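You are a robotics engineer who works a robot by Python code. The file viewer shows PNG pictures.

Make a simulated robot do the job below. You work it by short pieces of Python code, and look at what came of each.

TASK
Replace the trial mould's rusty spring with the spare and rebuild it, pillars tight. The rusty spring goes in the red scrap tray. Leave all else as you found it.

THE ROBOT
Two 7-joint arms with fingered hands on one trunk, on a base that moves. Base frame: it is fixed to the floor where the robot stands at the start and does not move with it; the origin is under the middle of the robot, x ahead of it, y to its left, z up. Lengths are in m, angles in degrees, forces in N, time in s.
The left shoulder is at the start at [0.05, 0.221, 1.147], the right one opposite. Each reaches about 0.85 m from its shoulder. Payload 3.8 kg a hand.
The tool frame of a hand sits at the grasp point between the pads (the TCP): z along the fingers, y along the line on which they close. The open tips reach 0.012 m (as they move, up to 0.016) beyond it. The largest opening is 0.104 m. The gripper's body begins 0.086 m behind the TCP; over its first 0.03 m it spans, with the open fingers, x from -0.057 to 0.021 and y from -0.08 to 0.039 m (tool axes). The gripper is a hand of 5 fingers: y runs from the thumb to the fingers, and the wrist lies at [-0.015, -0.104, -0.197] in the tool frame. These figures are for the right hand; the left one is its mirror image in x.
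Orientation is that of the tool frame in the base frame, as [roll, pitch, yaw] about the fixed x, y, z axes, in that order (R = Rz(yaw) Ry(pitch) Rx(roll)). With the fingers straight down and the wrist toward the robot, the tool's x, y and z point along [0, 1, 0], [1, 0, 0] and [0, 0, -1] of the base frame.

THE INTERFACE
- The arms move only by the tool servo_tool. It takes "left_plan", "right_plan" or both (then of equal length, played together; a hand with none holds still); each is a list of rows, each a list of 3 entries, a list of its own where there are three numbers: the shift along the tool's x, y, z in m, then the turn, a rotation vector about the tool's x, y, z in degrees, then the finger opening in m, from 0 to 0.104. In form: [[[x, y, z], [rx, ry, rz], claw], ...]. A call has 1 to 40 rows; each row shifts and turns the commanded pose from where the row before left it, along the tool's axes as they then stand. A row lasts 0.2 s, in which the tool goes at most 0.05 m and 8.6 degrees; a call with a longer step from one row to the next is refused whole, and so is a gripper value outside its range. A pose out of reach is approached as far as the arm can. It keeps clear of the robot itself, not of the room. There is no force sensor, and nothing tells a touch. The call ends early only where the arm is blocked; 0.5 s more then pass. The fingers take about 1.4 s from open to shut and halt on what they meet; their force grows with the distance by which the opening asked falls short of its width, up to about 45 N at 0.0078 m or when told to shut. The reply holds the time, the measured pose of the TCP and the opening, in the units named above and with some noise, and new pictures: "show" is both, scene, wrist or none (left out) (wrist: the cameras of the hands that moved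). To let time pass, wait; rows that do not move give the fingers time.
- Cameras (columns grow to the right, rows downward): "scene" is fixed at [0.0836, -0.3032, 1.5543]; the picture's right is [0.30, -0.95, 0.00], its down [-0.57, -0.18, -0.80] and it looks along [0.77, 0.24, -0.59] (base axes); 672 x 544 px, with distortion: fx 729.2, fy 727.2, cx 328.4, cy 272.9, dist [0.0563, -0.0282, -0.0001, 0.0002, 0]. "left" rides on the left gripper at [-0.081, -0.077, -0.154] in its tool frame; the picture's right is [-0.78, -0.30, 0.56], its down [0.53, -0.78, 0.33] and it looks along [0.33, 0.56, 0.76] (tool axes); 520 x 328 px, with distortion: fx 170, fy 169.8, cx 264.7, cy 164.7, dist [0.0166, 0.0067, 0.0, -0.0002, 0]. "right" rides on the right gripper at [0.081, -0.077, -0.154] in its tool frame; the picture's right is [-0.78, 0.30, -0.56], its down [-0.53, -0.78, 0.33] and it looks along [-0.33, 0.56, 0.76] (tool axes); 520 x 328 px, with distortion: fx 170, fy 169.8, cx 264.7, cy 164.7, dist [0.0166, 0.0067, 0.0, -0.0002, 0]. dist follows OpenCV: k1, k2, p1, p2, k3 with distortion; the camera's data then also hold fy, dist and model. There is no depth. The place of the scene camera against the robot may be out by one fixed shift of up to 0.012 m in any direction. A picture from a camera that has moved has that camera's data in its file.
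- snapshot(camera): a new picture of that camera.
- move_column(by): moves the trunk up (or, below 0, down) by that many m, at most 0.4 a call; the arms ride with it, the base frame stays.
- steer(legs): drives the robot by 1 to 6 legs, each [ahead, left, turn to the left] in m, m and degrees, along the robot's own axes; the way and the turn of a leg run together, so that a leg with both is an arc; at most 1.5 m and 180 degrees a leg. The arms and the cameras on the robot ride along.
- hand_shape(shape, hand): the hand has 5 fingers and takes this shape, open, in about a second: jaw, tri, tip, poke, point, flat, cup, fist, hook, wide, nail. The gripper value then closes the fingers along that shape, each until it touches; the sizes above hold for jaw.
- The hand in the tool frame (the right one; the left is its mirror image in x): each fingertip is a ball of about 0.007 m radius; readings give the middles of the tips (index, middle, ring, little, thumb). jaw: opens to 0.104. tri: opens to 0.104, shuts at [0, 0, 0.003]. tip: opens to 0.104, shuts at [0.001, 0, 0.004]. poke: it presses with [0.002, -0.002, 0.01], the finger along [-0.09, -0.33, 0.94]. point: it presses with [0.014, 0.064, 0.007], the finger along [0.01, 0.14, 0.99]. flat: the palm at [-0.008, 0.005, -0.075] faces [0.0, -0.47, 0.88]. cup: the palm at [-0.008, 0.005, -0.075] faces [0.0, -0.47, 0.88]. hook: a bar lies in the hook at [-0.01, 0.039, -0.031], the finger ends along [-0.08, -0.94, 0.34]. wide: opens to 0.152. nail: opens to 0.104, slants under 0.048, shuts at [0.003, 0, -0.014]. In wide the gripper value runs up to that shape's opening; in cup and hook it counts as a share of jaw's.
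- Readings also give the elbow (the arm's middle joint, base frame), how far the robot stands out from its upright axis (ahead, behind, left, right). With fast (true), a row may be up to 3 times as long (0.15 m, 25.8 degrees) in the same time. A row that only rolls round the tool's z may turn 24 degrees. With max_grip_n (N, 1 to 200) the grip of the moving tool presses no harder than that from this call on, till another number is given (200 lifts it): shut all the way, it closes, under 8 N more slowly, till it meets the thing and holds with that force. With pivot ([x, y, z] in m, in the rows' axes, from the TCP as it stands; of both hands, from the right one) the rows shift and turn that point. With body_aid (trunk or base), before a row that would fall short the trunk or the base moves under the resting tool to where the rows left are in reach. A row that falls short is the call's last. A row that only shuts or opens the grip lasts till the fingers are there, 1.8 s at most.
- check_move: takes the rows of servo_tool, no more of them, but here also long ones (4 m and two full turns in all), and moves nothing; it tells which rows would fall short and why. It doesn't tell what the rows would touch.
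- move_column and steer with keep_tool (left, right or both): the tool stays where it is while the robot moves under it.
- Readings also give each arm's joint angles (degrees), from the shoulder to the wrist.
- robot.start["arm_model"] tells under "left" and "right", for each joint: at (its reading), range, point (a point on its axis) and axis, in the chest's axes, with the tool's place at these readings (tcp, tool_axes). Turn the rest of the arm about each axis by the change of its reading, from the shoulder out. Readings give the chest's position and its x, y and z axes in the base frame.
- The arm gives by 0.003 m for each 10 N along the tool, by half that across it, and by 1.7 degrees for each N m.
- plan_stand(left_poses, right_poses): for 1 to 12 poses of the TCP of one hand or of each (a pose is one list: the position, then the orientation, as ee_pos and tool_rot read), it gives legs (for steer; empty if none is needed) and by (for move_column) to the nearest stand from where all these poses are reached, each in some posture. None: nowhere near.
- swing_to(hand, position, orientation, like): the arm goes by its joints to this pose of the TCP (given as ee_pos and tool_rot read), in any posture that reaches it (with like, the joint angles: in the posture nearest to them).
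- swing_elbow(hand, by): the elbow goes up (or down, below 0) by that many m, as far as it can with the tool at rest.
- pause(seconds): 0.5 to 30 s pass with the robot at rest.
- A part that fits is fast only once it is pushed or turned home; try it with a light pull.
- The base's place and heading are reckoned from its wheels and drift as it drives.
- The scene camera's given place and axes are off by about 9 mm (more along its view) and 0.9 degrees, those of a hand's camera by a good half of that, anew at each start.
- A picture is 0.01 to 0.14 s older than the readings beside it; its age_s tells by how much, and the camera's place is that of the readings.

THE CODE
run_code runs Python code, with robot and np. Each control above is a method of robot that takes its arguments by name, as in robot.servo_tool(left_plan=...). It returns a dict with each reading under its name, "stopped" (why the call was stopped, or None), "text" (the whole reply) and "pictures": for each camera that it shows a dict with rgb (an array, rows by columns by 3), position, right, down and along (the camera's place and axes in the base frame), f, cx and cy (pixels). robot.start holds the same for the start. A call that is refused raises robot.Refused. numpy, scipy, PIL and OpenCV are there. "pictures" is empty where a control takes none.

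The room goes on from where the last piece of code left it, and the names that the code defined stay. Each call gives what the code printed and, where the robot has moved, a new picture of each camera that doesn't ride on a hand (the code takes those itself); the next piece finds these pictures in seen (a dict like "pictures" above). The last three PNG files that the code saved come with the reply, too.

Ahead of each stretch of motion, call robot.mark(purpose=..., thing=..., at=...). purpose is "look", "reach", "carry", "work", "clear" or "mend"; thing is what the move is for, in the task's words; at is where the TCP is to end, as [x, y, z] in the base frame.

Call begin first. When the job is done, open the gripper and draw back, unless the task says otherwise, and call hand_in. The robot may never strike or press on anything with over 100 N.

Request:
begin()

```text
The code runs in /workdir/runs/start0.
time_s: 0.0
left_ee_pos: [0.4684, 0.193, 1.0649]
left_tool_rot: [180.0, -0.1, 90.0]
left_finger_gap: 0.1038
left_shape: jaw
left_fingertips: [[-0.0063, 0.0581, 0.0024], [0.0108, 0.059, 0.0034], [0.0278, 0.0606, -0.0001], [0.0427, 0.0571, -0.0193], [0.0, -0.0598, 0.0021]]
left_joint angles: [58.8, 40.3, -22.4, 126.5, 47.8, -115.1, 43.1]
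left_elbow: [0.2452, 0.3982, 1.0228]
right_ee_pos: [0.4167, -0.2209, 1.0868]
right_tool_rot: [179.9, 0.0, 89.9]
right_finger_gap: 0.1035
right_shape: jaw
right_fingertips: [[0.0056, 0.0574, 0.0037], [-0.0105, 0.0589, 0.0043], [-0.0275, 0.0587, 0.0], [-0.0432, 0.0566, -0.0186], [-0.0008, -0.0589, 0.0018]]
right_joint angles: [59.3, 52.5, -17.2, 134.6, 62.7, -114.8, 49.0]
right_elbow: [0.2122, -0.4478, 1.054]
trunk travel left (down, up): [-0.225, 0.231]
robot x, y, heading: [-0.0, 0.0025, -0.0]
stands out: [0.544, 0.316, 0.478, 0.526]
chest position: [0.0104, 0.0006, 1.1524]
chest axes: [[0.99, 0.0, -0.1411], [0.0, 1.0, 0.0], [0.1411, 0.0, 0.99]]
at 0 s; pictures: scene
```

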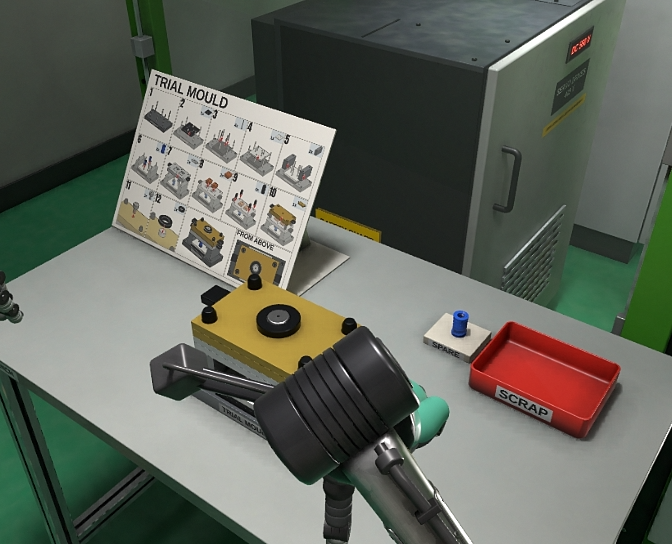

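```python
from PIL import Image
import cv2, json
print(robot.start.keys())
print({k:v for k,v in robot.start.items() if k not in('pictures','text')})
P={}
for c in ['scene','left','right']:
    r=robot.snapshot(camera=c)
    p=r['pictures'][c]; P[c]=p
    print(c,{k:v for k,v in p.items() if k!='rgb'})
im=Image.fromarray(P['scene']['rgb'])
im.crop((100,55,350,300)).resize((1250,1225),Image.LANCZOS).save('a.png')
Image.fromarray(P['left']['rgb']).resize((1040,656),Image.LANCZOS).save('l.png')
Image.fromarray(P['right']['rgb']).resize((1040,656),Image.LANCZOS).save('r.png')
```

```text
dict_keys(['stopped', 'text', 'time_s', 'left_ee_pos', 'left_tool_rot', 'left_finger_gap', 'left_shape', 'left_fingertips', 'left_joint angles', 'left_elbow', 'right_ee_pos', 'right_tool_rot', 'right_finger_gap', 'right_shape', 'right_fingertips', 'right_joint angles', 'right_elbow', 'trunk travel left (down, up)', 'robot x, y, heading', 'stands out', 'chest position', 'chest axes', 'pictures', 'arm_model'])
{'stopped': None, 'time_s': 0.0, 'left_ee_pos': [0.4684, 0.193, 1.0649], 'left_tool_rot': [180.0, -0.1, 90.0], 'left_finger_gap': 0.1038, 'left_shape': 'jaw', 'left_fingertips': [[-0.0063, 0.0581, 0.0024], [0.0108, 0.059, 0.0034], [0.0278, 0.0606, -0.0001], [0.0427, 0.0571, -0.0193], [0.0, -0.0598, 0.0021]], 'left_joint angles': [58.8, 40.3, -22.4, 126.5, 47.8, -115.1, 43.1], 'left_elbow': [0.2452, 0.3982, 1.0228], 'right_ee_pos': [0.4167, -0.2209, 1.0868], 'right_tool_rot': [179.9, 0.0, 89.9], 'right_finger_gap': 0.1035, 'right_shape': 'jaw', 'right_fingertips': [[0.0056, 0.0574, 0.0037], [-0.0105, 0.0589, 0.0043], [-0.0275, 0.0587, 0.0], [-0.0432, 0.0566, -0.0186], [-0.0008, -0.0589, 0.0018]], 'right_joint angles': [59.3, 52.5, -17.2, 134.6, 62.7, -114.8, 49.0], 'right_elbow': [0.2122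, -0.4478, 1.054], 'trunk travel left (down, up)': [-0.225, 0.231], 'robot x, y, heading': [-0.0, 0.0025, -0.0], 'stands out': [0.544, 0.316, 0.478, 0.526], 'chest position': [0.0104, 0.0006, 1.1524], 'chest axes': [[0.99, 0.0, -0.1411], [0.0, 1.0, 0.0], [0.1411, 0.0, 0.99]], 'arm_model': {'left': {'at': [58.77, 40.28, -22.43, 126.5, 47.8, -115.1, 43.08], 'range': [[-66.0, 170.0], [-23.0, 147.0], [-147.0, 147.0], [2.0, 144.0], [-164.0, 164.0], [-115.0, 115.0], [-172.0, 172.0]], 'point': [[0.0397, 0.1521, 0.0002], [0.0397, 0.2211, 0.0002], [0.0969, 0.2777, -0.0344], [0.2506, 0.4013, -0.0957], [0.2958, 0.3466, -0.0128], [0.333, 0.2087, 0.1584], [0.3719, 0.2087, 0.1196]], 'axis': [[0.0, -1.0, 0.0], [0.5183, 0.0, 0.8552], [-0.6524, -0.6465, 0.3955], [0.3133, -0.7052, -0.6361], [-0.1667, 0.6185, -0.7679], [-0.4822, -0.7304, -0.4837], [-0.7082, -0.0001, 0.706]], 'slides': [False, False, False, False, False, False, False], 'tcp': [0.4641, 0.1937, -0.0221], 'tool_axes': [[-0.0001, 1.0, 0.0], [0.9901, 0.0001, 0.1407], [0.1407, 0.0, -0.9901]]}, 'right': {'at': [59.29, 52.51, -17.23, 134.56, 62.74, -114.75, 48.97], 'range': [[-66.0, 170.0], [-23.0, 147.0], [-147.0, 147.0], [2.0, 144.0], [-164.0, 164.0], [-115.0, 115.0], [-172.0, 172.0]], 'point': [[0.0397, -0.1521, 0.0002], [0.0397, -0.2211, 0.0002], [0.0855, -0.2906, -0.027], [0.2129, -0.4475, -0.0698], [0.2513, -0.3885, 0.0136], [0.279, -0.2357, 0.1736], [0.318, -0.2357, 0.1348]], 'axis': [[0.0, -1.0, 0.0], [-0.5105, 0.0, -0.8599], [0.5233, -0.7935, -0.3107], [-0.5004, -0.5813, 0.6416], [0.1243, 0.6852, 0.7177], [0.5324, -0.6564, 0.5345], [0.7084, -0.0002, -0.7058]], 'slides': [False, False, False, False, False, False, False], 'tcp': [0.4102, -0.2208, -0.0069], 'tool_axes': [[0.0001, 1.0, -0.0002], [0.99, -0.0001, 0.1409], [0.1409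, -0.0002, -0.99]]}}}
scene {'position': array([ 0.0836, -0.3032,  1.5543]), 'right': array([ 0.2983, -0.9545,  0.    ]), 'down': array([-0.5668, -0.1772, -0.8046]), 'along': array([ 0.7679,  0.24  , -0.5939]), 'f': 729.2, 'cx': 328.4, 'cy': 272.9, 'fy': 727.2, 'dist': array([ 0.0563, -0.0282, -0.0001,  0.0002,  0.    ]), 'model': 'radial', 'age_s': 0.08}
left {'position': array([0.3901, 0.1121, 1.2179]), 'right': array([-0.2946, -0.7758, -0.558 ]), 'down': array([-0.7774,  0.5341, -0.3323]), 'along': array([ 0.5558,  0.3359, -0.7605]), 'f': 170.0, 'cx': 264.7, 'cy': 164.7, 'fy': 169.8, 'dist': array([ 0.0166,  0.0067,  0.    , -0.0002,  0.    ]), 'model': 'radial', 'age_s': 0.104}
right {'position': array([ 0.3401, -0.1382,  1.2407]), 'right': array([ 0.2956, -0.7768,  0.556 ]), 'down': array([-0.7763, -0.5345, -0.3342]), 'along': array([ 0.5568, -0.3328, -0.7611]), 'f': 170.0, 'cx': 264.7, 'cy': 164.7, 'fy': 169.8, 'dist': array([ 0.0166,  0.0067,  0.    , -0.0002,  0.    ]), 'model': 'radial', 'age_s': 0.088}
at 0 s; pictures: a.png, l.png, r.png
```

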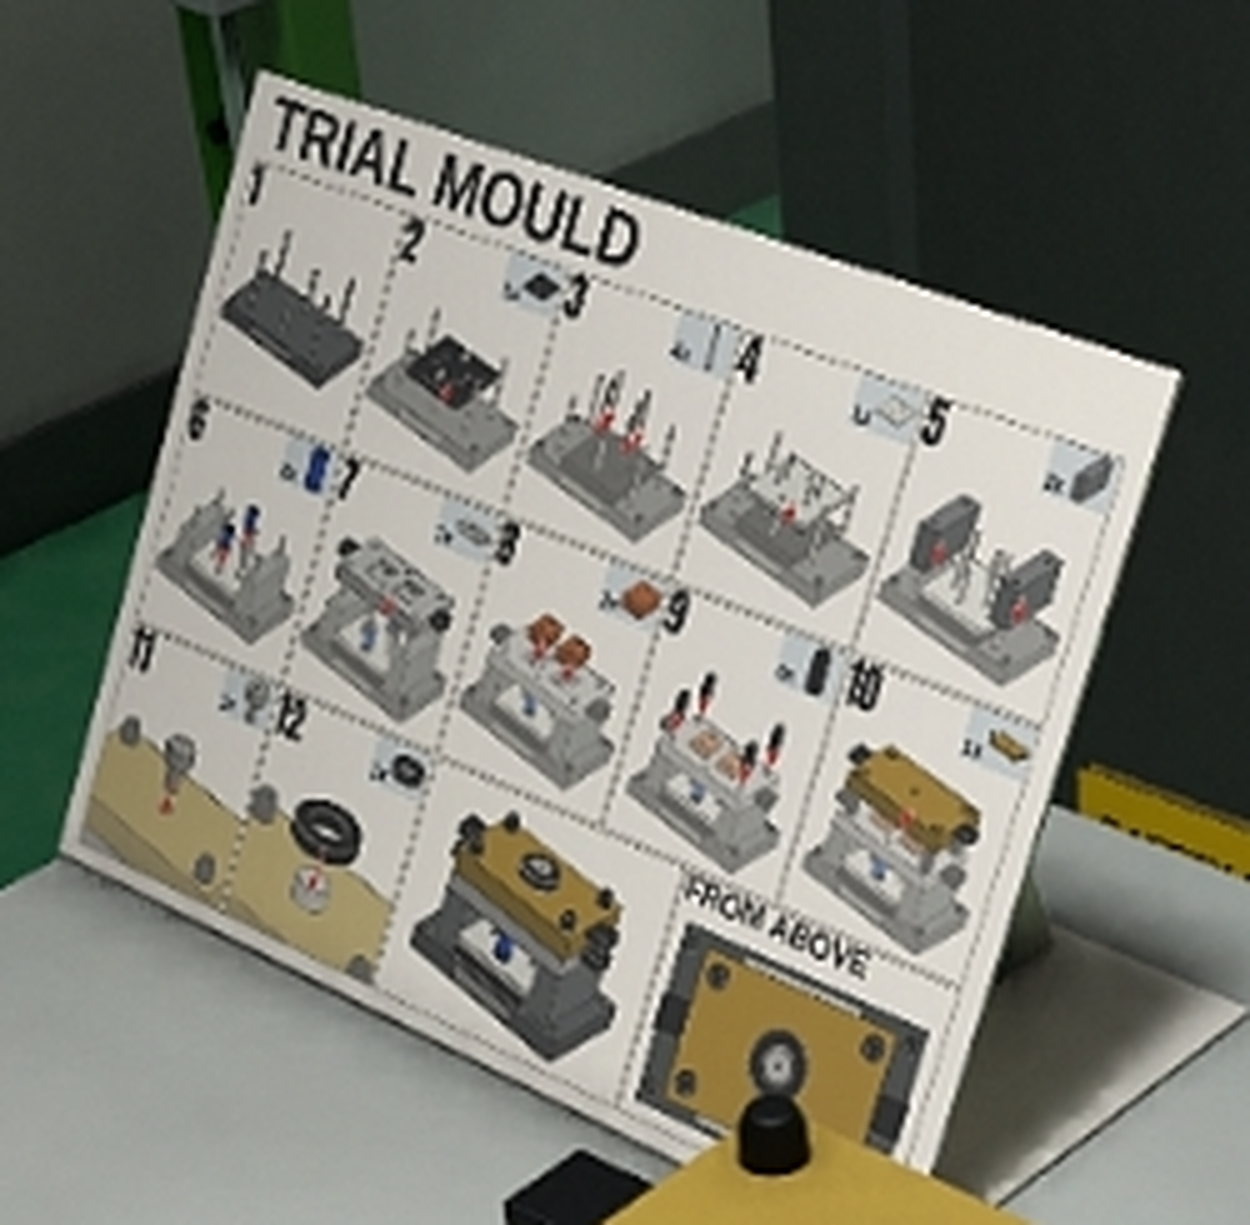

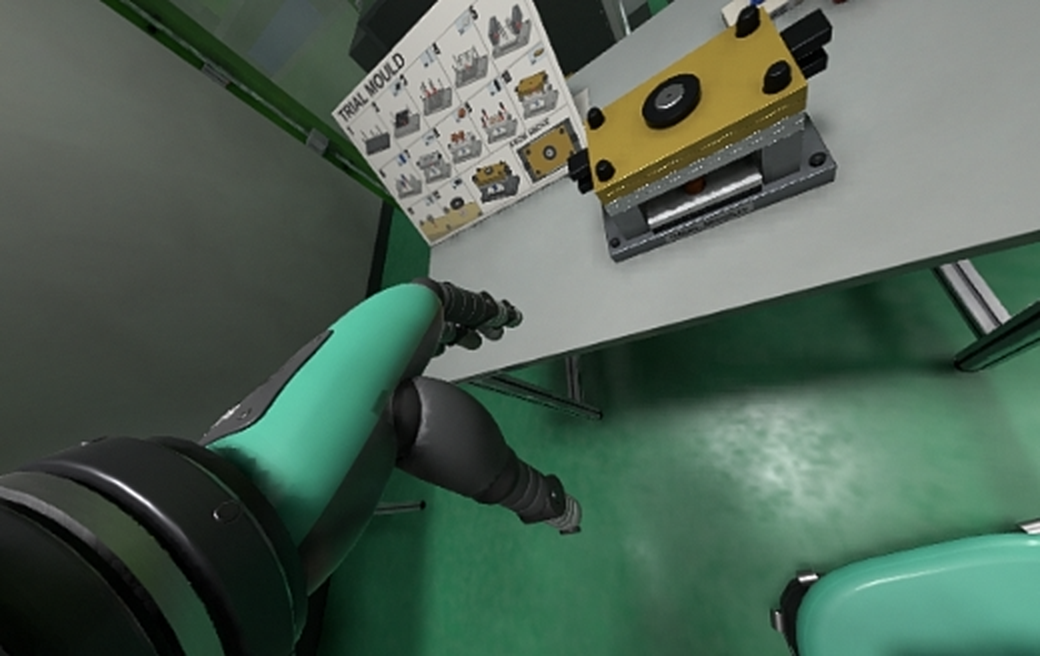

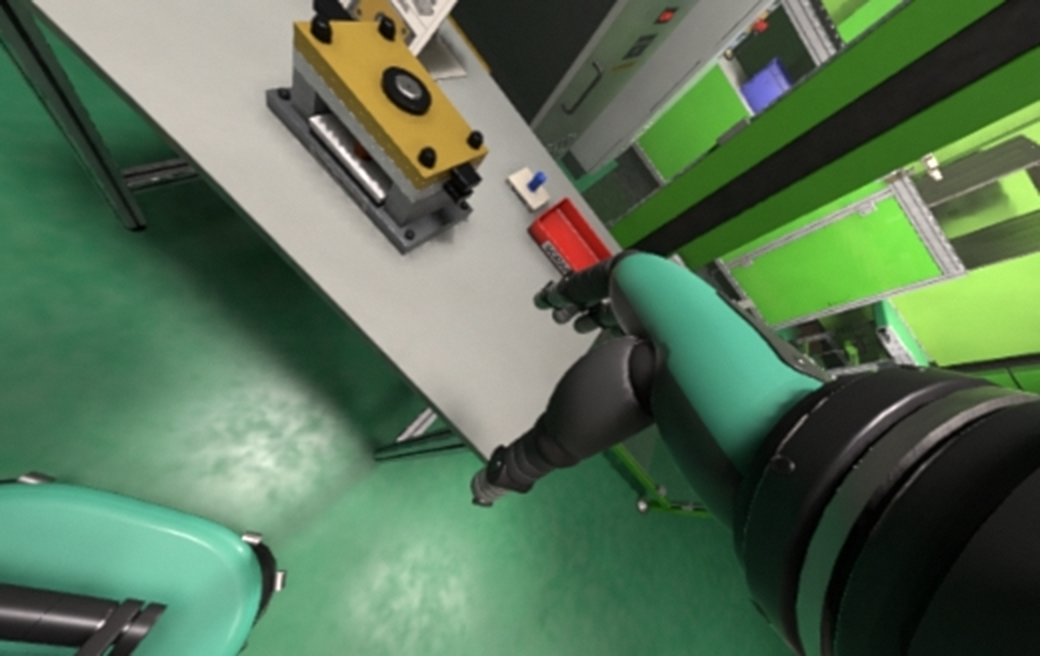

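```python
def snap(c,n=1):
    ims=[]
    for i in range(n):
        p=robot.snapshot(camera=c)['pictures'][c]; ims.append(p['rgb'].astype(np.float32))
    p=dict(p); p['rgb']=np.clip(np.mean(ims,0),0,255).astype(np.uint8); return p
S0=snap('scene',12); L0=snap('left',8); R0=snap('right',8)
src=np.float32([[152,69],[336.5,129],[283,300],[111.5,226.5]])
dst=np.float32([[0,0],[1600,0],[1600,1300],[0,1300]])
H=cv2.getPerspectiveTransform(src,dst)
w=cv2.warpPerspective(S0['rgb'],H,(1600,1300),flags=cv2.INTER_LANCZOS4)
Image.fromarray(w).save('a.png')
def crop(p,box,s,name):
    im=Image.fromarray(p['rgb']).crop(box); im=im.resize((int(im.width*s),int(im.height*s)),Image.LANCZOS); im.save(name)
crop(S0,(170,250,520,450),4,'b.png')
crop(L0,(270,0,440,140),7,'c.png')
```

```text
at 0 s; pictures: a.png, b.png, c.png
```

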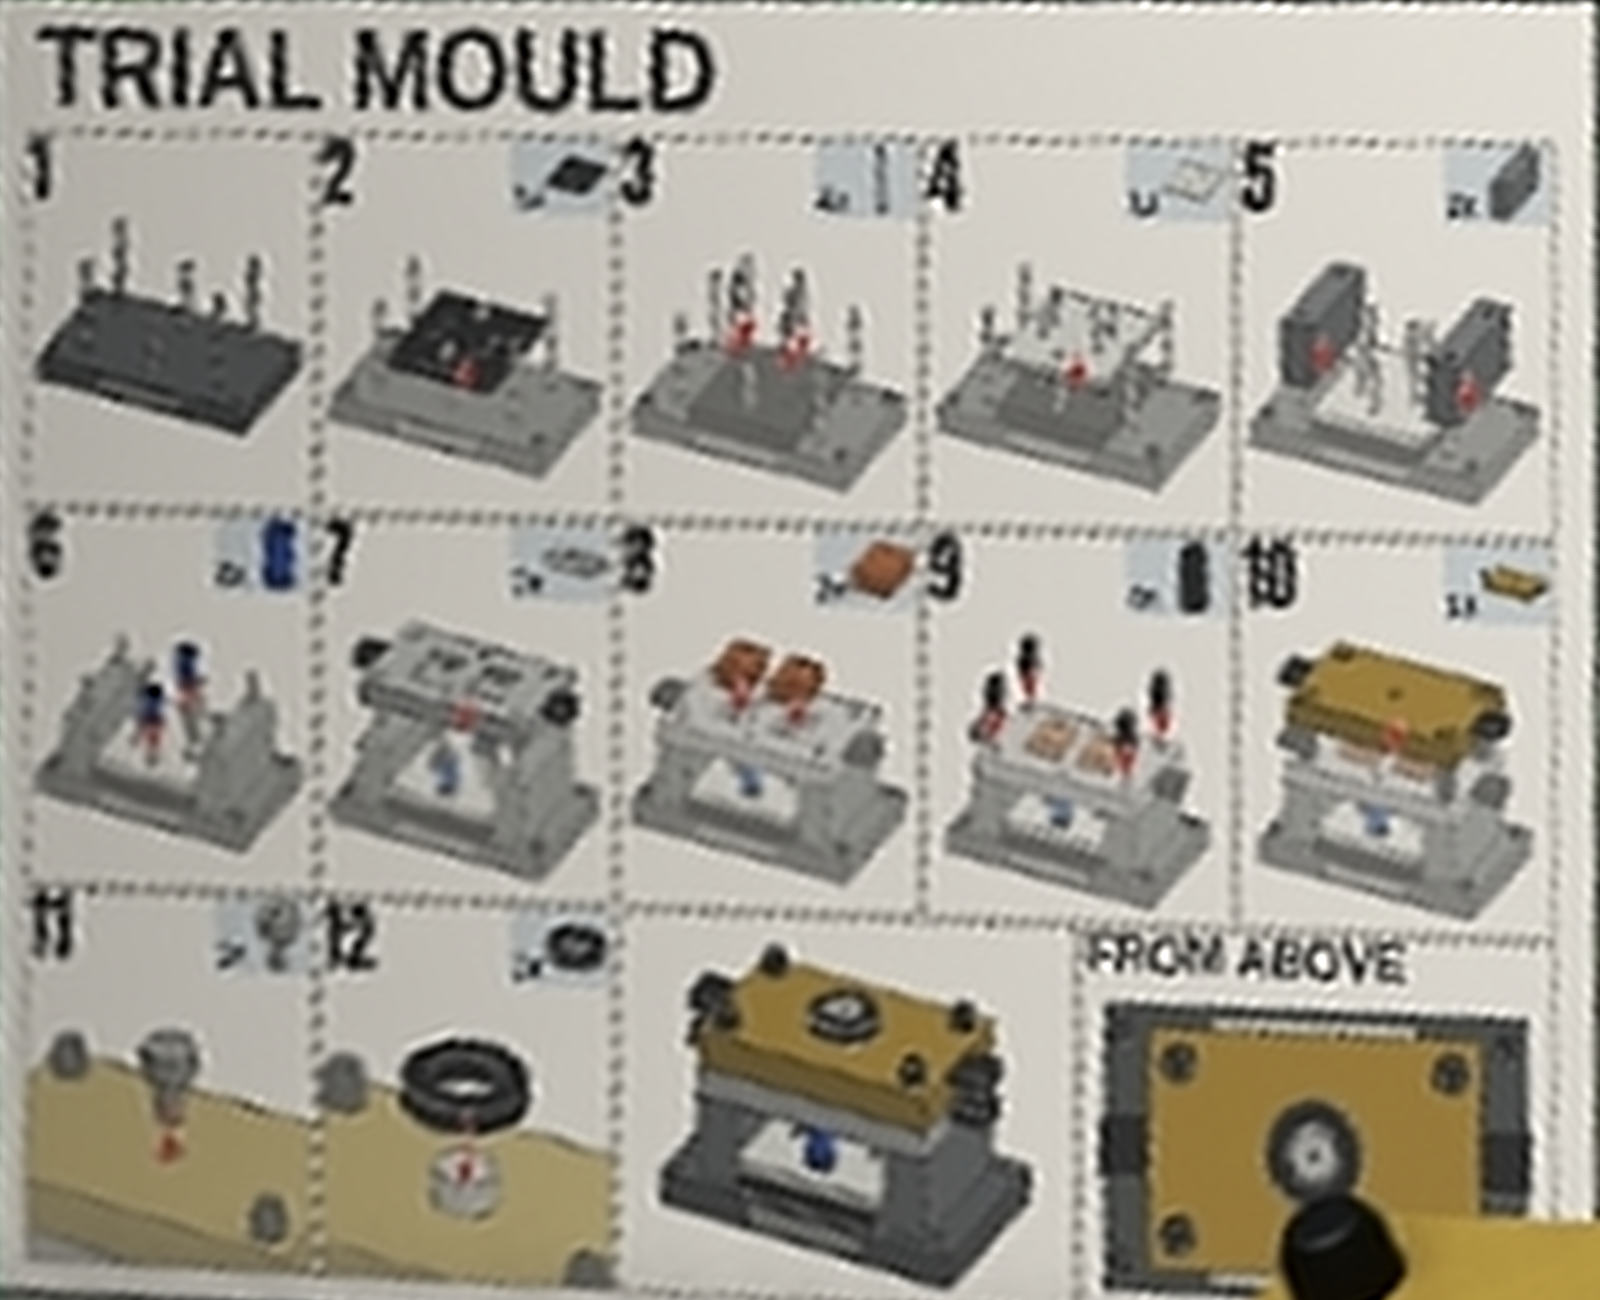

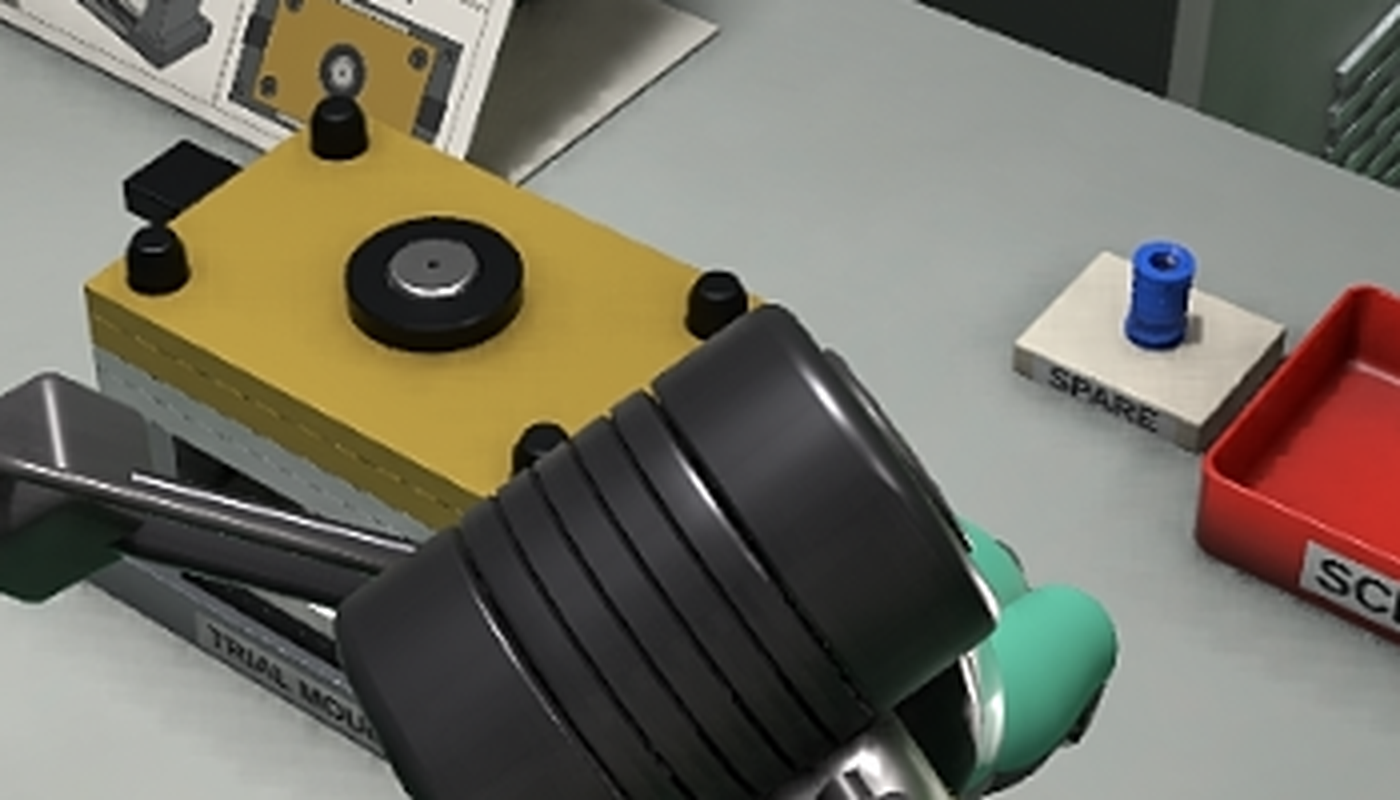

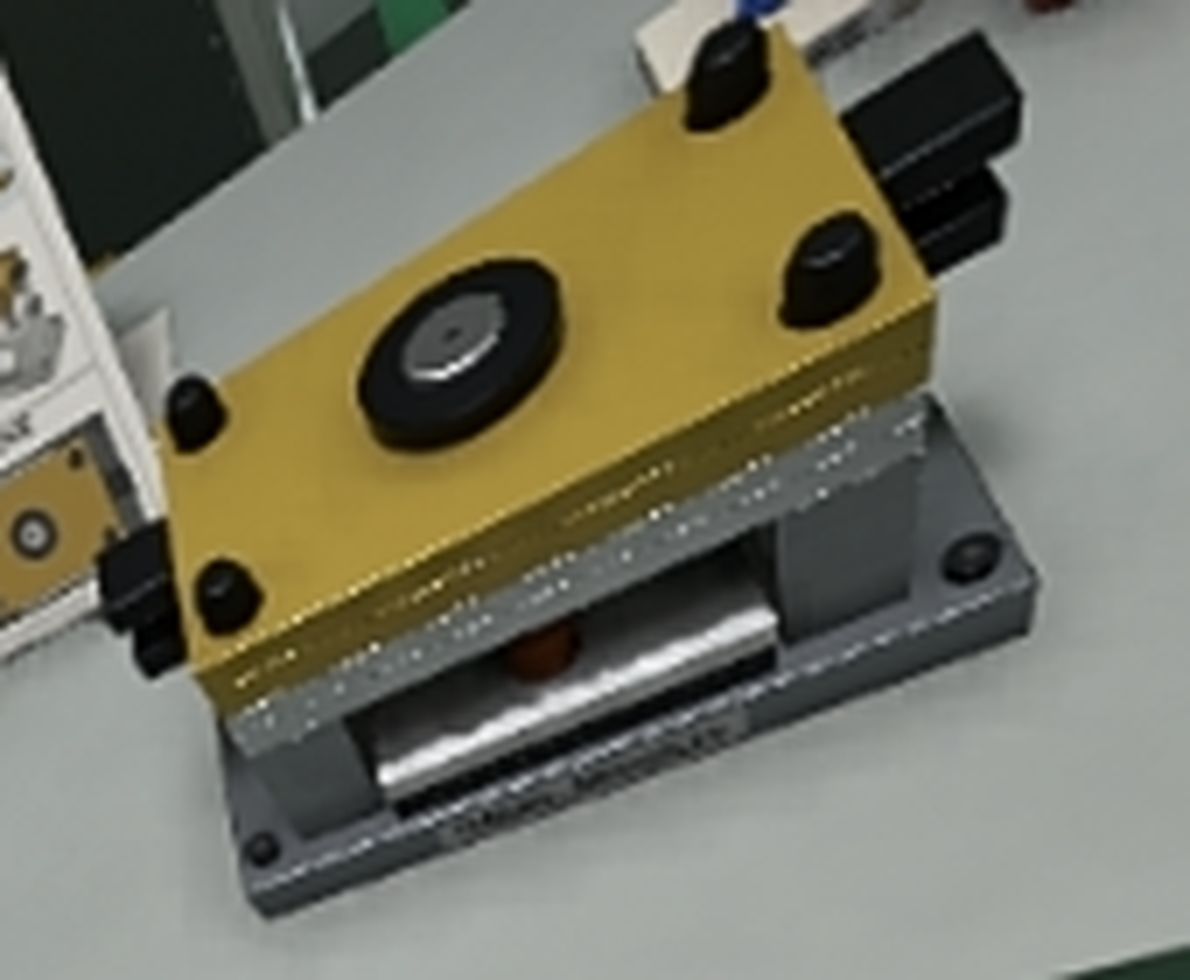

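```python
from scipy.spatial.transform import Rotation as Rot
from scipy.optimize import least_squares
from PIL import ImageDraw
np.set_printoptions(precision=4,suppress=True,linewidth=160)
def Kof(p): return np.array([[p['f'],0,p['cx']],[0,p['fy'],p['cy']],[0,0,1.]])
def Rof(p):
    M=np.array([p['right'],p['down'],p['along']],float); u,s,v=np.linalg.svd(M); return u@v
def proj(p,X):
    X=np.atleast_2d(X); c=(X-p['position'])@Rof(p).T
    x=c[:,0]/c[:,2]; y=c[:,1]/c[:,2]; k1,k2,p1,p2,k3=p['dist']; r2=x*x+y*y
    f=1+k1*r2+k2*r2**2+k3*r2**3
    xd=x*f+2*p1*x*y+p2*(r2+2*x*x); yd=y*f+p1*(r2+2*y*y)+2*p2*x*y
    return np.c_[p['f']*xd+p['cx'],p['fy']*yd+p['cy']]
def ray(p,uv):
    n=cv2.undistortPointsIter(np.array([[uv]],float),Kof(p),np.array(p['dist'],float),None,None,(cv2.TERM_CRITERIA_COUNT,50,0))[0,0]
    d=Rof(p).T@np.array([n[0],n[1],1]); return d/np.linalg.norm(d)
def onz(p,uv,z):
    d=ray(p,uv); return p['position']+d*(z-p['position'][2])/d[2]
def tri(obs):
    A=np.zeros((3,3));b=np.zeros(3)
    for p,uv in obs:
        d=ray(p,uv);M=np.eye(3)-np.outer(d,d);A+=M;b+=M@p['position']
    X=np.linalg.solve(A,b)
    return X,[np.round(proj(p,X)[0]-uv,1) for p,uv in obs]
def gcrop(p,box,s,name,step=10,pts=None,lines=None,gamma=1.0):
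    rgb=p['rgb']
    if gamma!=1: rgb=(255*(rgb/255.)**gamma).astype(np.uint8)
    im=Image.fromarray(rgb).crop(box); im=im.resize((int(im.width*s),int(im.height*s)),Image.BICUBIC)
    d=ImageDraw.Draw(im)
    f=lambda u,v:((u-box[0]+.5)*s,(v-box[1]+.5)*s)
    if step:
      for u in range((box[0]//step+1)*step,box[2],step):
        x=f(u,0)[0]; d.line([(x,0),(x,8)],fill=(255,0,0)); d.text((x-8,10),str(u),fill=(255,0,255))
      for v in range((box[1]//step+1)*step,box[3],step):
        y=f(0,v)[1]; d.line([(0,y),(8,y)],fill=(255,0,0)); d.text((10,y-5),str(v),fill=(255,0,255))
    if pts is not None:
        for u,v in pts:
            x,y=f(u,v); d.line([(x-4,y),(x+4,y)],fill=(255,0,0)); d.line([(x,y-4),(x,y+4)],fill=(255,0,0))
    if lines is not None:
        for L in lines:
            d.line([f(u,v) for u,v in L],fill=(0,255,255),width=1)
    if name: im.save(name)
    return im
gcrop(R0,(120,0,320,145),7,'a.png',gamma=.7)
gcrop(S0,(180,260,380,400),7,'b.png',gamma=.7)
gcrop(L0,(270,0,440,140),7,'c.png',gamma=.7)
```

```text
at 0 s; pictures: a.png, b.png, c.png
```

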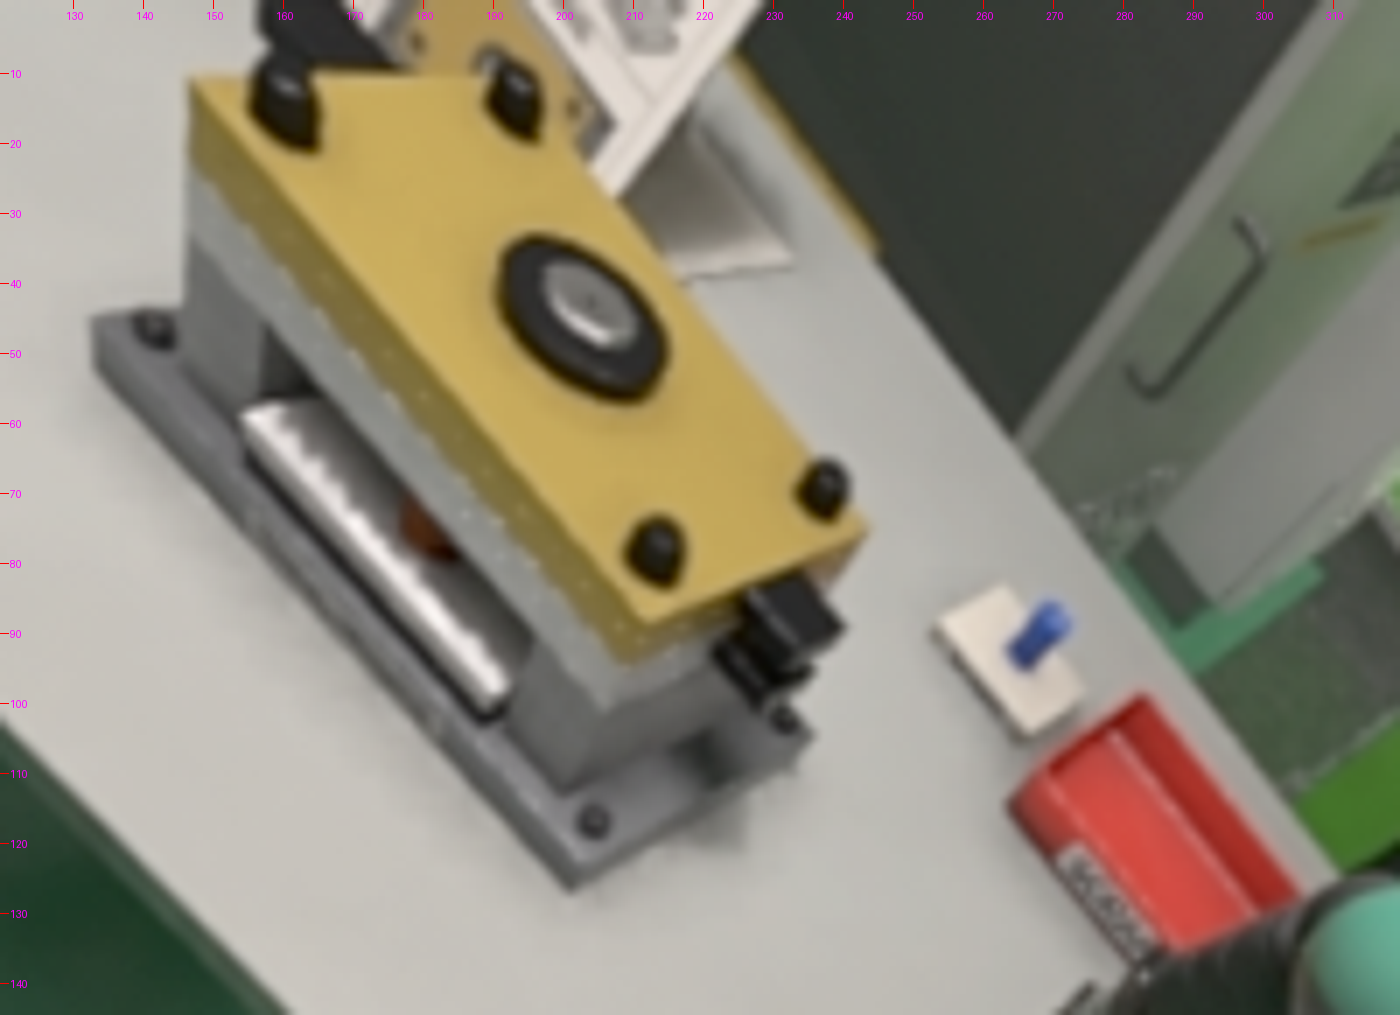

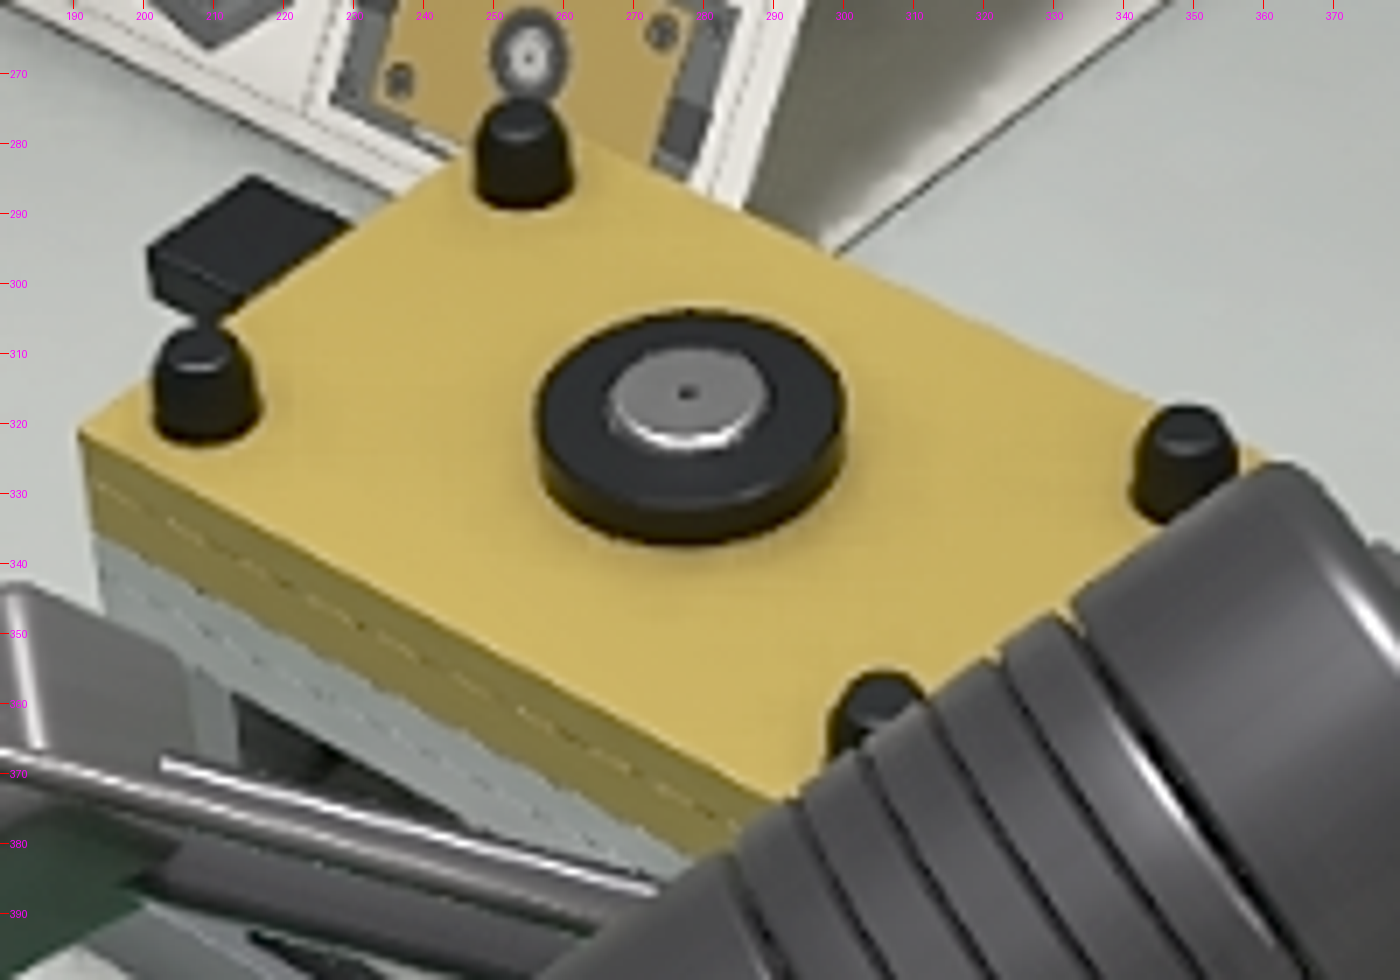

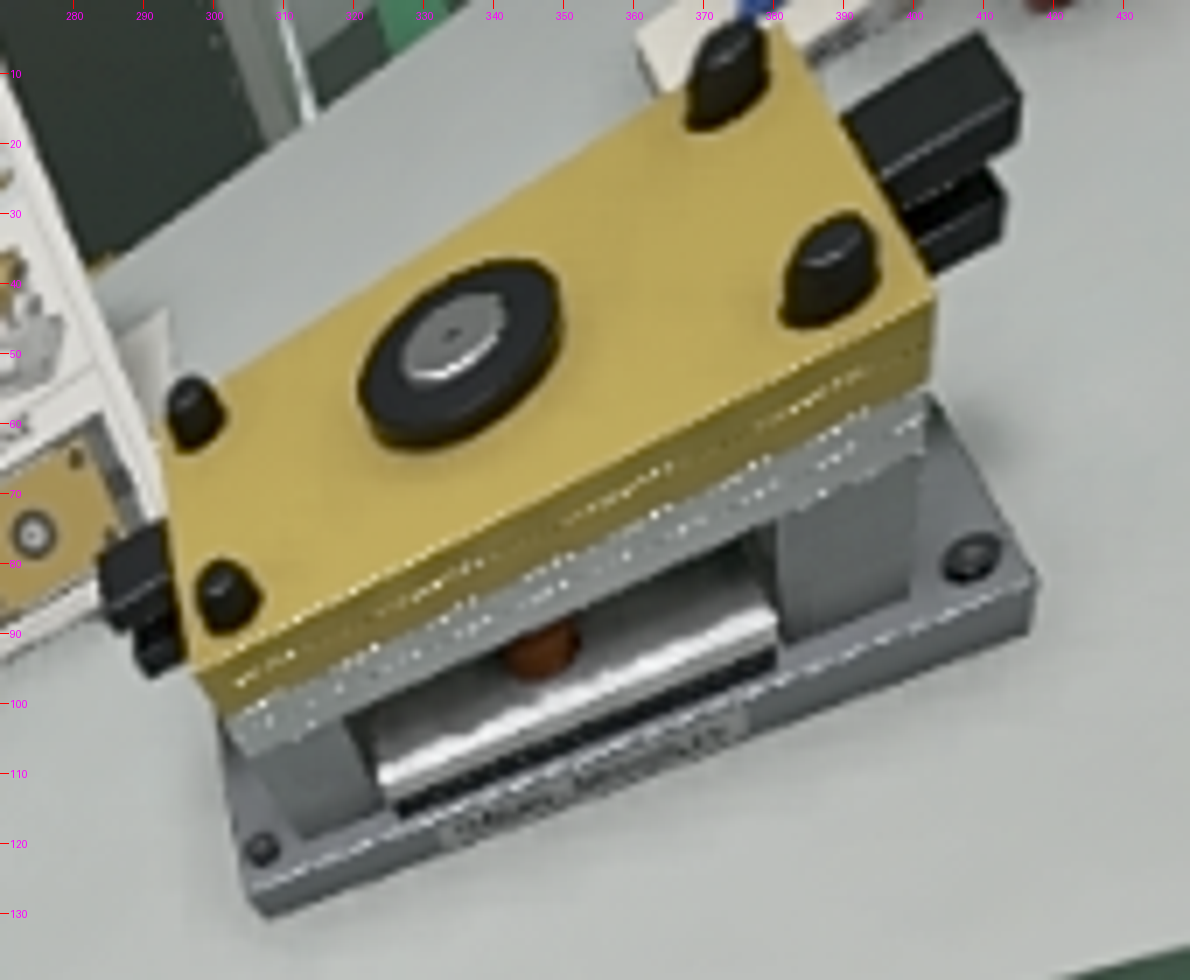

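```python
def a_(x,y): return (120+x/7-.5,y/7-.5)
def b_(x,y): return (180+x/7-.5,260+y/7-.5)
def c_(x,y): return (270+x/7-.5,y/7-.5)
O={
'sprue':dict(R=a_(590,302),S=b_(687,393),L=c_(452,333)),
'topFL':dict(R=a_(188,78),S=b_(77,430),L=c_(190,668)),
'topFR':dict(R=a_(645,625),L=c_(937,290)),
'topBR':dict(R=a_(872,527),L=c_(778,20)),
'pFL':dict(R=a_(283,70),S=b_(203,345),L=c_(222,580)),
'pBL':dict(R=a_(513,68),S=b_(523,117),L=c_(190,390)),
'pFR':dict(R=a_(660,533),S=b_(882,695),L=c_(838,238)),
'pBR':dict(R=a_(828,474),S=b_(1188,427),L=c_(738,38)),
'cavFLb':dict(R=a_(190,163),S=b_(93,532),L=c_(220,718)),
'cavFRb':dict(R=a_(622,668),L=c_(930,382)),
'coreFLb':dict(R=a_(188,235),L=c_(245,760)),
'coreFRb':dict(R=a_(605,710),L=c_(925,452)),
'baseFLt':dict(R=a_(90,320),L=c_(245,890)),
'baseFLb':dict(R=a_(95,363),L=c_(268,918)),
'baseFRb':dict(R=a_(572,893),L=c_(1030,632)),
'boltFL':dict(R=a_(153,326),L=c_(262,847)),
'boltFR':dict(R=a_(594,820),L=c_(974,553)),
'lugL_F':dict(S=b_(146,250),L=c_(102,598)),
'lugL_B':dict(S=b_(253,175),L=c_(100,552)),
'lugR_F':dict(R=a_(792,652),L=c_(1022,92)),
'lugR_B':dict(R=a_(845,625),L=c_(980,30)),
'spare':dict(R=a_(1054,615),S=(170+1163/4-.5,250+261/4-.5)),
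'blockFL':dict(R=a_(933,628),S=(170+1015/4-.5,250+344/4-.5)),
'blockBL':dict(R=a_(1003,583),S=(170+1105/4-.5,250+252/4-.5),L=c_(636,32)),
'blockFR':dict(R=a_(1030,735),S=(170+1198/4-.5,250+428/4-.5)),
'blockBR':dict(R=a_(1083,690),S=(170+1285/4-.5,250+328/4-.5)),
'standBR':dict(R=a_(795,264),S=(170+718/4-.5,250+31/4-.5),L=c_(167,308)),
}
C=dict(R=R0,S=S0,L=L0)
for k,o in O.items():
    X,e=tri([(C[c],np.array(uv)) for c,uv in o.items()]); print(k,X,list(o),e)
```

```text
sprue [ 0.7567 -0.0141  0.9405] ['R', 'S', 'L'] [array([3.4, 3.4]), array([-6.9,  4. ]), array([-2.4, -2.6])]
topFL [0.7293 0.1002 0.9253] ['R', 'S', 'L'] [array([4.5, 4.1]), array([-7.7,  3.7]), array([-1.5, -2.6])]
topFR [ 0.6489 -0.0818  0.9365] ['R', 'L'] [array([-1. ,  1.2]), array([-0.8, -2.1])]
topBR [ 0.7632 -0.1185  0.9392] ['R', 'L'] [array([-0.9,  1.2]), array([-0.6, -2.2])]
pFL [0.7377 0.0776 0.9426] ['R', 'S', 'L'] [array([4.7, 5.1]), array([-8.6,  5.1]), array([-2.4, -3.8])]
pBL [0.8239 0.0489 0.9434] ['R', 'S', 'L'] [array([4.8, 5. ]), array([-8.6,  3.5]), array([-2.2, -2.3])]
pFR [ 0.6831 -0.0774  0.9448] ['R', 'S', 'L'] [array([3.2, 2.8]), array([-7.6,  6. ]), array([-3.4, -4. ])]
pBR [ 0.7699 -0.1067  0.9437] ['R', 'S', 'L'] [array([3.4, 3.1]), array([-7.5,  4.8]), array([-3.5, -2.5])]
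cavFLb [0.73   0.1006 0.8985] ['R', 'S', 'L'] [array([4. , 3.7]), array([-7.6,  3.9]), array([-1.6, -2.8])]
cavFRb [ 0.6481 -0.0807  0.9132] ['R', 'L'] [array([-1.4,  1.6]), array([-1. , -2.7])]
coreFLb [0.7145 0.1018 0.8839] ['R', 'L'] [array([-1. ,  1.3]), array([-0.7, -1.4])]
coreFRb [ 0.6487 -0.0812  0.8901] ['R', 'L'] [array([-1.5,  1.6]), array([-1.1, -2.7])]
baseFLt [0.7067 0.1284 0.8319] ['R', 'L'] [array([-0.9,  1. ]), array([-0.5, -1. ])]
baseFLb [0.7041 0.1272 0.8149] ['R', 'L'] [array([-1.5,  1.5]), array([-0.8, -1.7])]
baseFRb [ 0.6302 -0.1018  0.8109] ['R', 'L'] [array([-1.5,  1.5]), array([-1.1, -2.5])]
boltFL [0.7153 0.1139 0.8383] ['R', 'L'] [array([-1.1,  1.2]), array([-0.7, -1.3])]
boltFR [ 0.6452 -0.0949  0.8402] ['R', 'L'] [array([-1.3,  1.3]), array([-1. , -2.2])]
lugL_F [0.8036 0.1119 0.9111] ['S', 'L'] [array([-0. ,  2.9]), array([-1.1, -1.1])]
lugL_B [0.8353 0.1031 0.9069] ['S', 'L'] [array([0. , 4.1]), array([-1.5, -1.5])]
lugR_F [ 0.6813 -0.1218  0.9384] ['R', 'L'] [array([-0.9,  1.1]), array([-0.6, -2.1])]
lugR_B [ 0.7079 -0.1307  0.9393] ['R', 'L'] [array([-1.1,  1.3]), array([-0.7, -2.6])]
spare [ 1.0456 -0.2299  0.7803] ['R', 'S'] [array([-0.1,  1.4]), array([-1.4, -3.2])]
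blockFL [ 1.0506 -0.1734  0.7115] ['R', 'S'] [array([-0.1,  0.6]), array([-0.5, -1.5])]
blockBL [ 1.0031 -0.2019  0.8039] ['R', 'S', 'L'] [array([2.5, 3. ]), array([-7.1,  0.4]), array([-2.4, -0. ])]
blockFR [ 0.9888 -0.2587  0.7419] ['R', 'S'] [array([-0.2,  0.8]), array([-0.6, -2.2])]
blockBR [ 1.0805 -0.2827  0.7286] ['R', 'S'] [array([-0.2,  1.3]), array([-1.2, -3.3])]
standBR [ 1.1241 -0.0036  0.7913] ['R', 'S', 'L'] [array([2.9, 3.4]), array([-7.1, -0.3]), array([-1. , -0.2])]
at 0 s; pictures: none, as the robot has not moved
```

```python
def corr(p,d):
    # d: 3 shift (camera axes), 3 rotvec (camera axes)
    R=Rof(p); q=dict(p); q['position']=p['position']+R.T@d[:3]
    R2=Rot.from_rotvec(d[3:]).as_matrix().T@R
    q['right'],q['down'],q['along']=R2; return q
def Rz(a): return Rot.from_euler('z',a,degrees=True).as_matrix()
names=['cx','cy','yaw','zt','hx','hy','tc','tk','px','py','zp','zs','bx','by','zb','z0','lx','ly','zl']
x0=[.745,-.013,-19.5,.935,.062,.1,.024,.024,.045,.08,.95,.95,.075,.125,.832,.812,.015,.125,.935]
def mpts(m):
    g=dict(zip(names,m)); globals_={}
    hx,hy,zt,tc,tk,px,py,zp,bx,by=[g[k] for k in 'hx hy zt tc tk px py zp bx by'.split()]
    D={'sprue':(0,0,g['zs']),'topFL':(-hx,hy,zt),'topFR':(-hx,-hy,zt),'topBR':(hx,-hy,zt),'pFL':(-px,py,zp),'pBL':(px,py,zp),'pFR':(-px,-py,zp),'pBR':(px,-py,zp),
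     'cavFLb':(-hx,hy,zt-tc),'cavFRb':(-hx,-hy,zt-tc),'coreFLb':(-hx,hy,zt-tc-tk),'coreFRb':(-hx,-hy,zt-tc-tk),'baseFLt':(-bx,by,g['zb']),'baseFLb':(-bx,by,g['z0']),'baseFRb':(-bx,-by,g['z0']),
     'lugL_F':(-g['lx'],g['ly'],g['zl']),'lugL_B':(g['lx'],g['ly'],g['zl']),'lugR_F':(-g['lx'],-g['ly'],g['zl']),'lugR_B':(g['lx'],-g['ly'],g['zl'])}
    return {k:Rz(g['yaw'])@np.array(v)+[g['cx'],g['cy'],0] for k,v in D.items()}
free=[k for k in O if k not in mpts(x0)]
f0=np.concatenate([tri([(C[c],np.array(uv)) for c,uv in O[k].items()])[0] for k in free])
def res(x):
    m=x[:19]; d={c:x[19+6*i:25+6*i] for i,c in enumerate('SLR')}; X=mpts(m)
    for i,k in enumerate(free): X[k]=x[37+3*i:40+3*i]
    cc={c:corr(C[c],d[c]) for c in 'SLR'}; r=[]
    for k,o in O.items():
        for c,uv in o.items(): r+=list((proj(cc[c],X[k])[0]-uv)/0.4)
    r+=list(d['S'][:3]/.008)+list(d['S'][3:]/np.radians(.6))
    for c in 'LR': r+=list(d[c][:3]/.0035)+list(d[c][3:]/np.radians(.35))
    r.append((X['standBR'][2]-m[15])/.002)
    r+=[(X[k][2]-X['blockBL'][2])/.0005 for k in('blockFL','blockFR','blockBR')]
    return np.array(r)
s=least_squares(res,np.r_[x0,np.zeros(18),f0],x_scale='jac')
x=s.x; print(dict(zip(names,np.round(x[:19],4))),s.cost)
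for i,c in enumerate('SLR'): print(c,x[19+6*i:22+6*i],np.degrees(x[22+6*i:25+6*i]))
for i,k in enumerate(free): print(k,x[37+3*i:40+3*i])
print(np.round(s.fun,1))
DC={c:x[19+6*i:25+6*i] for i,c in enumerate('SLR')}
def topview(p,z,x0,x1,y0,y1,name,ppm=1000,T=None):
    W=int((y1-y0)*ppm);Hh=int((x1-x0)*ppm)
    uu,vv=np.meshgrid(np.arange(W),np.arange(Hh))
    X=np.c_[x1-vv.ravel()/ppm,y1-uu.ravel()/ppm,np.full(W*Hh,z)]
    if T is not None: X=X@T[:3,:3].T+T[:3,3]
    uv=proj(p,X).astype(np.float32); uv[((X-p['position'])@p['along'])<0.02]=-10
    im=cv2.remap(p['rgb'],uv[:,0].reshape(Hh,W),uv[:,1].reshape(Hh,W),cv2.INTER_CUBIC)
    im=Image.fromarray(im); d=ImageDraw.Draw(im)
    st=0.1 if ppm<2000 else 0.02
    for xx in np.arange(np.ceil(x0/st)*st,x1,st):
        for yy in np.arange(np.ceil(y0/st)*st,y1,st):
            u,v=(y1-yy)*ppm,(x1-xx)*ppm; d.line([(u-3,v),(u+3,v)],fill=(255,0,0)); d.line([(u,v-3),(u,v+3)],fill=(255,0,0))
        d.text((2,(x1-xx)*ppm-5),'%.2f'%xx,fill=(255,0,255))
    for yy in np.arange(np.ceil(y0/st)*st,y1,st): d.text(((y1-yy)*ppm-10,2),'%.2f'%yy,fill=(255,0,255))
    if name: im.save(name)
    return im
Tm=np.eye(4); Tm[:3,:3]=Rz(x[2]); Tm[:2,3]=x[:2]
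topview(corr(S0,DC['S']),x[15],-.4,.6,-.7,.7,'a.png',T=Tm)
topview(corr(R0,DC['R']),x[15],-.4,.6,-.7,.7,'b.png',T=Tm)
topview(corr(L0,DC['L']),x[15],-.4,.6,-.7,.7,'c.png',T=Tm)
```

```text
{'cx': np.float64(0.7443), 'cy': np.float64(-0.01), 'yaw': np.float64(-18.253), 'zt': np.float64(0.929), 'hx': np.float64(0.0618), 'hy': np.float64(0.0971), 'tc': np.float64(0.0257), 'tk': np.float64(0.0237), 'px': np.float64(0.0447), 'py': np.float64(0.081), 'zp': np.float64(0.9447), 'zs': np.float64(0.9432), 'bx': np.float64(0.0737), 'by': np.float64(0.1239), 'zb': np.float64(0.8206), 'z0': np.float64(0.7998), 'lx': np.float64(0.0145), 'ly': np.float64(0.1259), 'zl': np.float64(0.9289)} 74.80021077458437
S [0.0005 0.0181 0.0019] [ 0.5168 -1.1183 -0.2943]
L [-0.0025 -0.0061  0.003 ] [-0.5664  0.2114 -0.1807]
R [-0.0013  0.0032 -0.0048] [-0.6599  0.185  -0.0204]
boltFL [0.7217 0.1156 0.8276]
boltFR [ 0.6521 -0.098   0.828 ]
spare [ 0.9404 -0.2204  0.8455]
blockFL [ 0.9168 -0.1718  0.8099]
blockBL [ 0.984  -0.1933  0.8099]
blockFR [ 0.8924 -0.2454  0.81  ]
blockBR [ 0.959  -0.2668  0.8098]
standBR [1.0977 0.0014 0.7998]
[-0.6 -0.1  0.4 -0.   0.8 -0.3 -0.6 -0.4  0.9 -1.   1.5  0.4  0.  -1.6  0.5  1.  -1.2  0.7  2.5 -0.2  0.6  1.4 -1.9  0.8 -2.4 -2.2  2.1  2.4 -1.8  0.4 -1.9
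 -0.1  1.1 -0.2  0.7  0.9 -1.1 -0.8  1.5 -0.3 -0.   0.1 -2.3 -0.2 -1.5 -0.5  0.8 -0.2  1.6 -0.4 -0.2  0.8  0.  -0.3 -1.1 -1.1  1.8 -1.1 -1.2  0.6 -0.5  0.3
  0.4 -0.4  0.   0.8 -0.4  1.6 -1.6 -0.4 -1.1 -0.2 -0.1 -1.  -0.1  0.1 -0.1 -0.2  0.  -0.   0.   0.   1.1 -1.   0.9  3.5 -0.1  0.2 -0.7 -0.5  1.1 -1.4  0.3
  0.4 -0.3 -0.2 -0.1 -0.3 -0.1  0.3 -0.  -0.1  1.6 -2.3 -0.1  1.1  0.4  0.7  0.  -0.8  0.7  1.2 -0.9 -0.2  0.3  0.   1.4  0.9 -0.5 -0.2 -0.1 -0.4  0.1 -0.2
  0.6  0.4  0.1  2.3  0.2  0.9 -1.9 -0.5 -0.7 -1.7  0.9 -1.6  0.6 -0.5 -0.4  0.9 -1.4 -1.9  0.5 -0.1 -0.  -0.1  0.1 -0.2]
at 0 s; pictures: a.png, b.png, c.png
```

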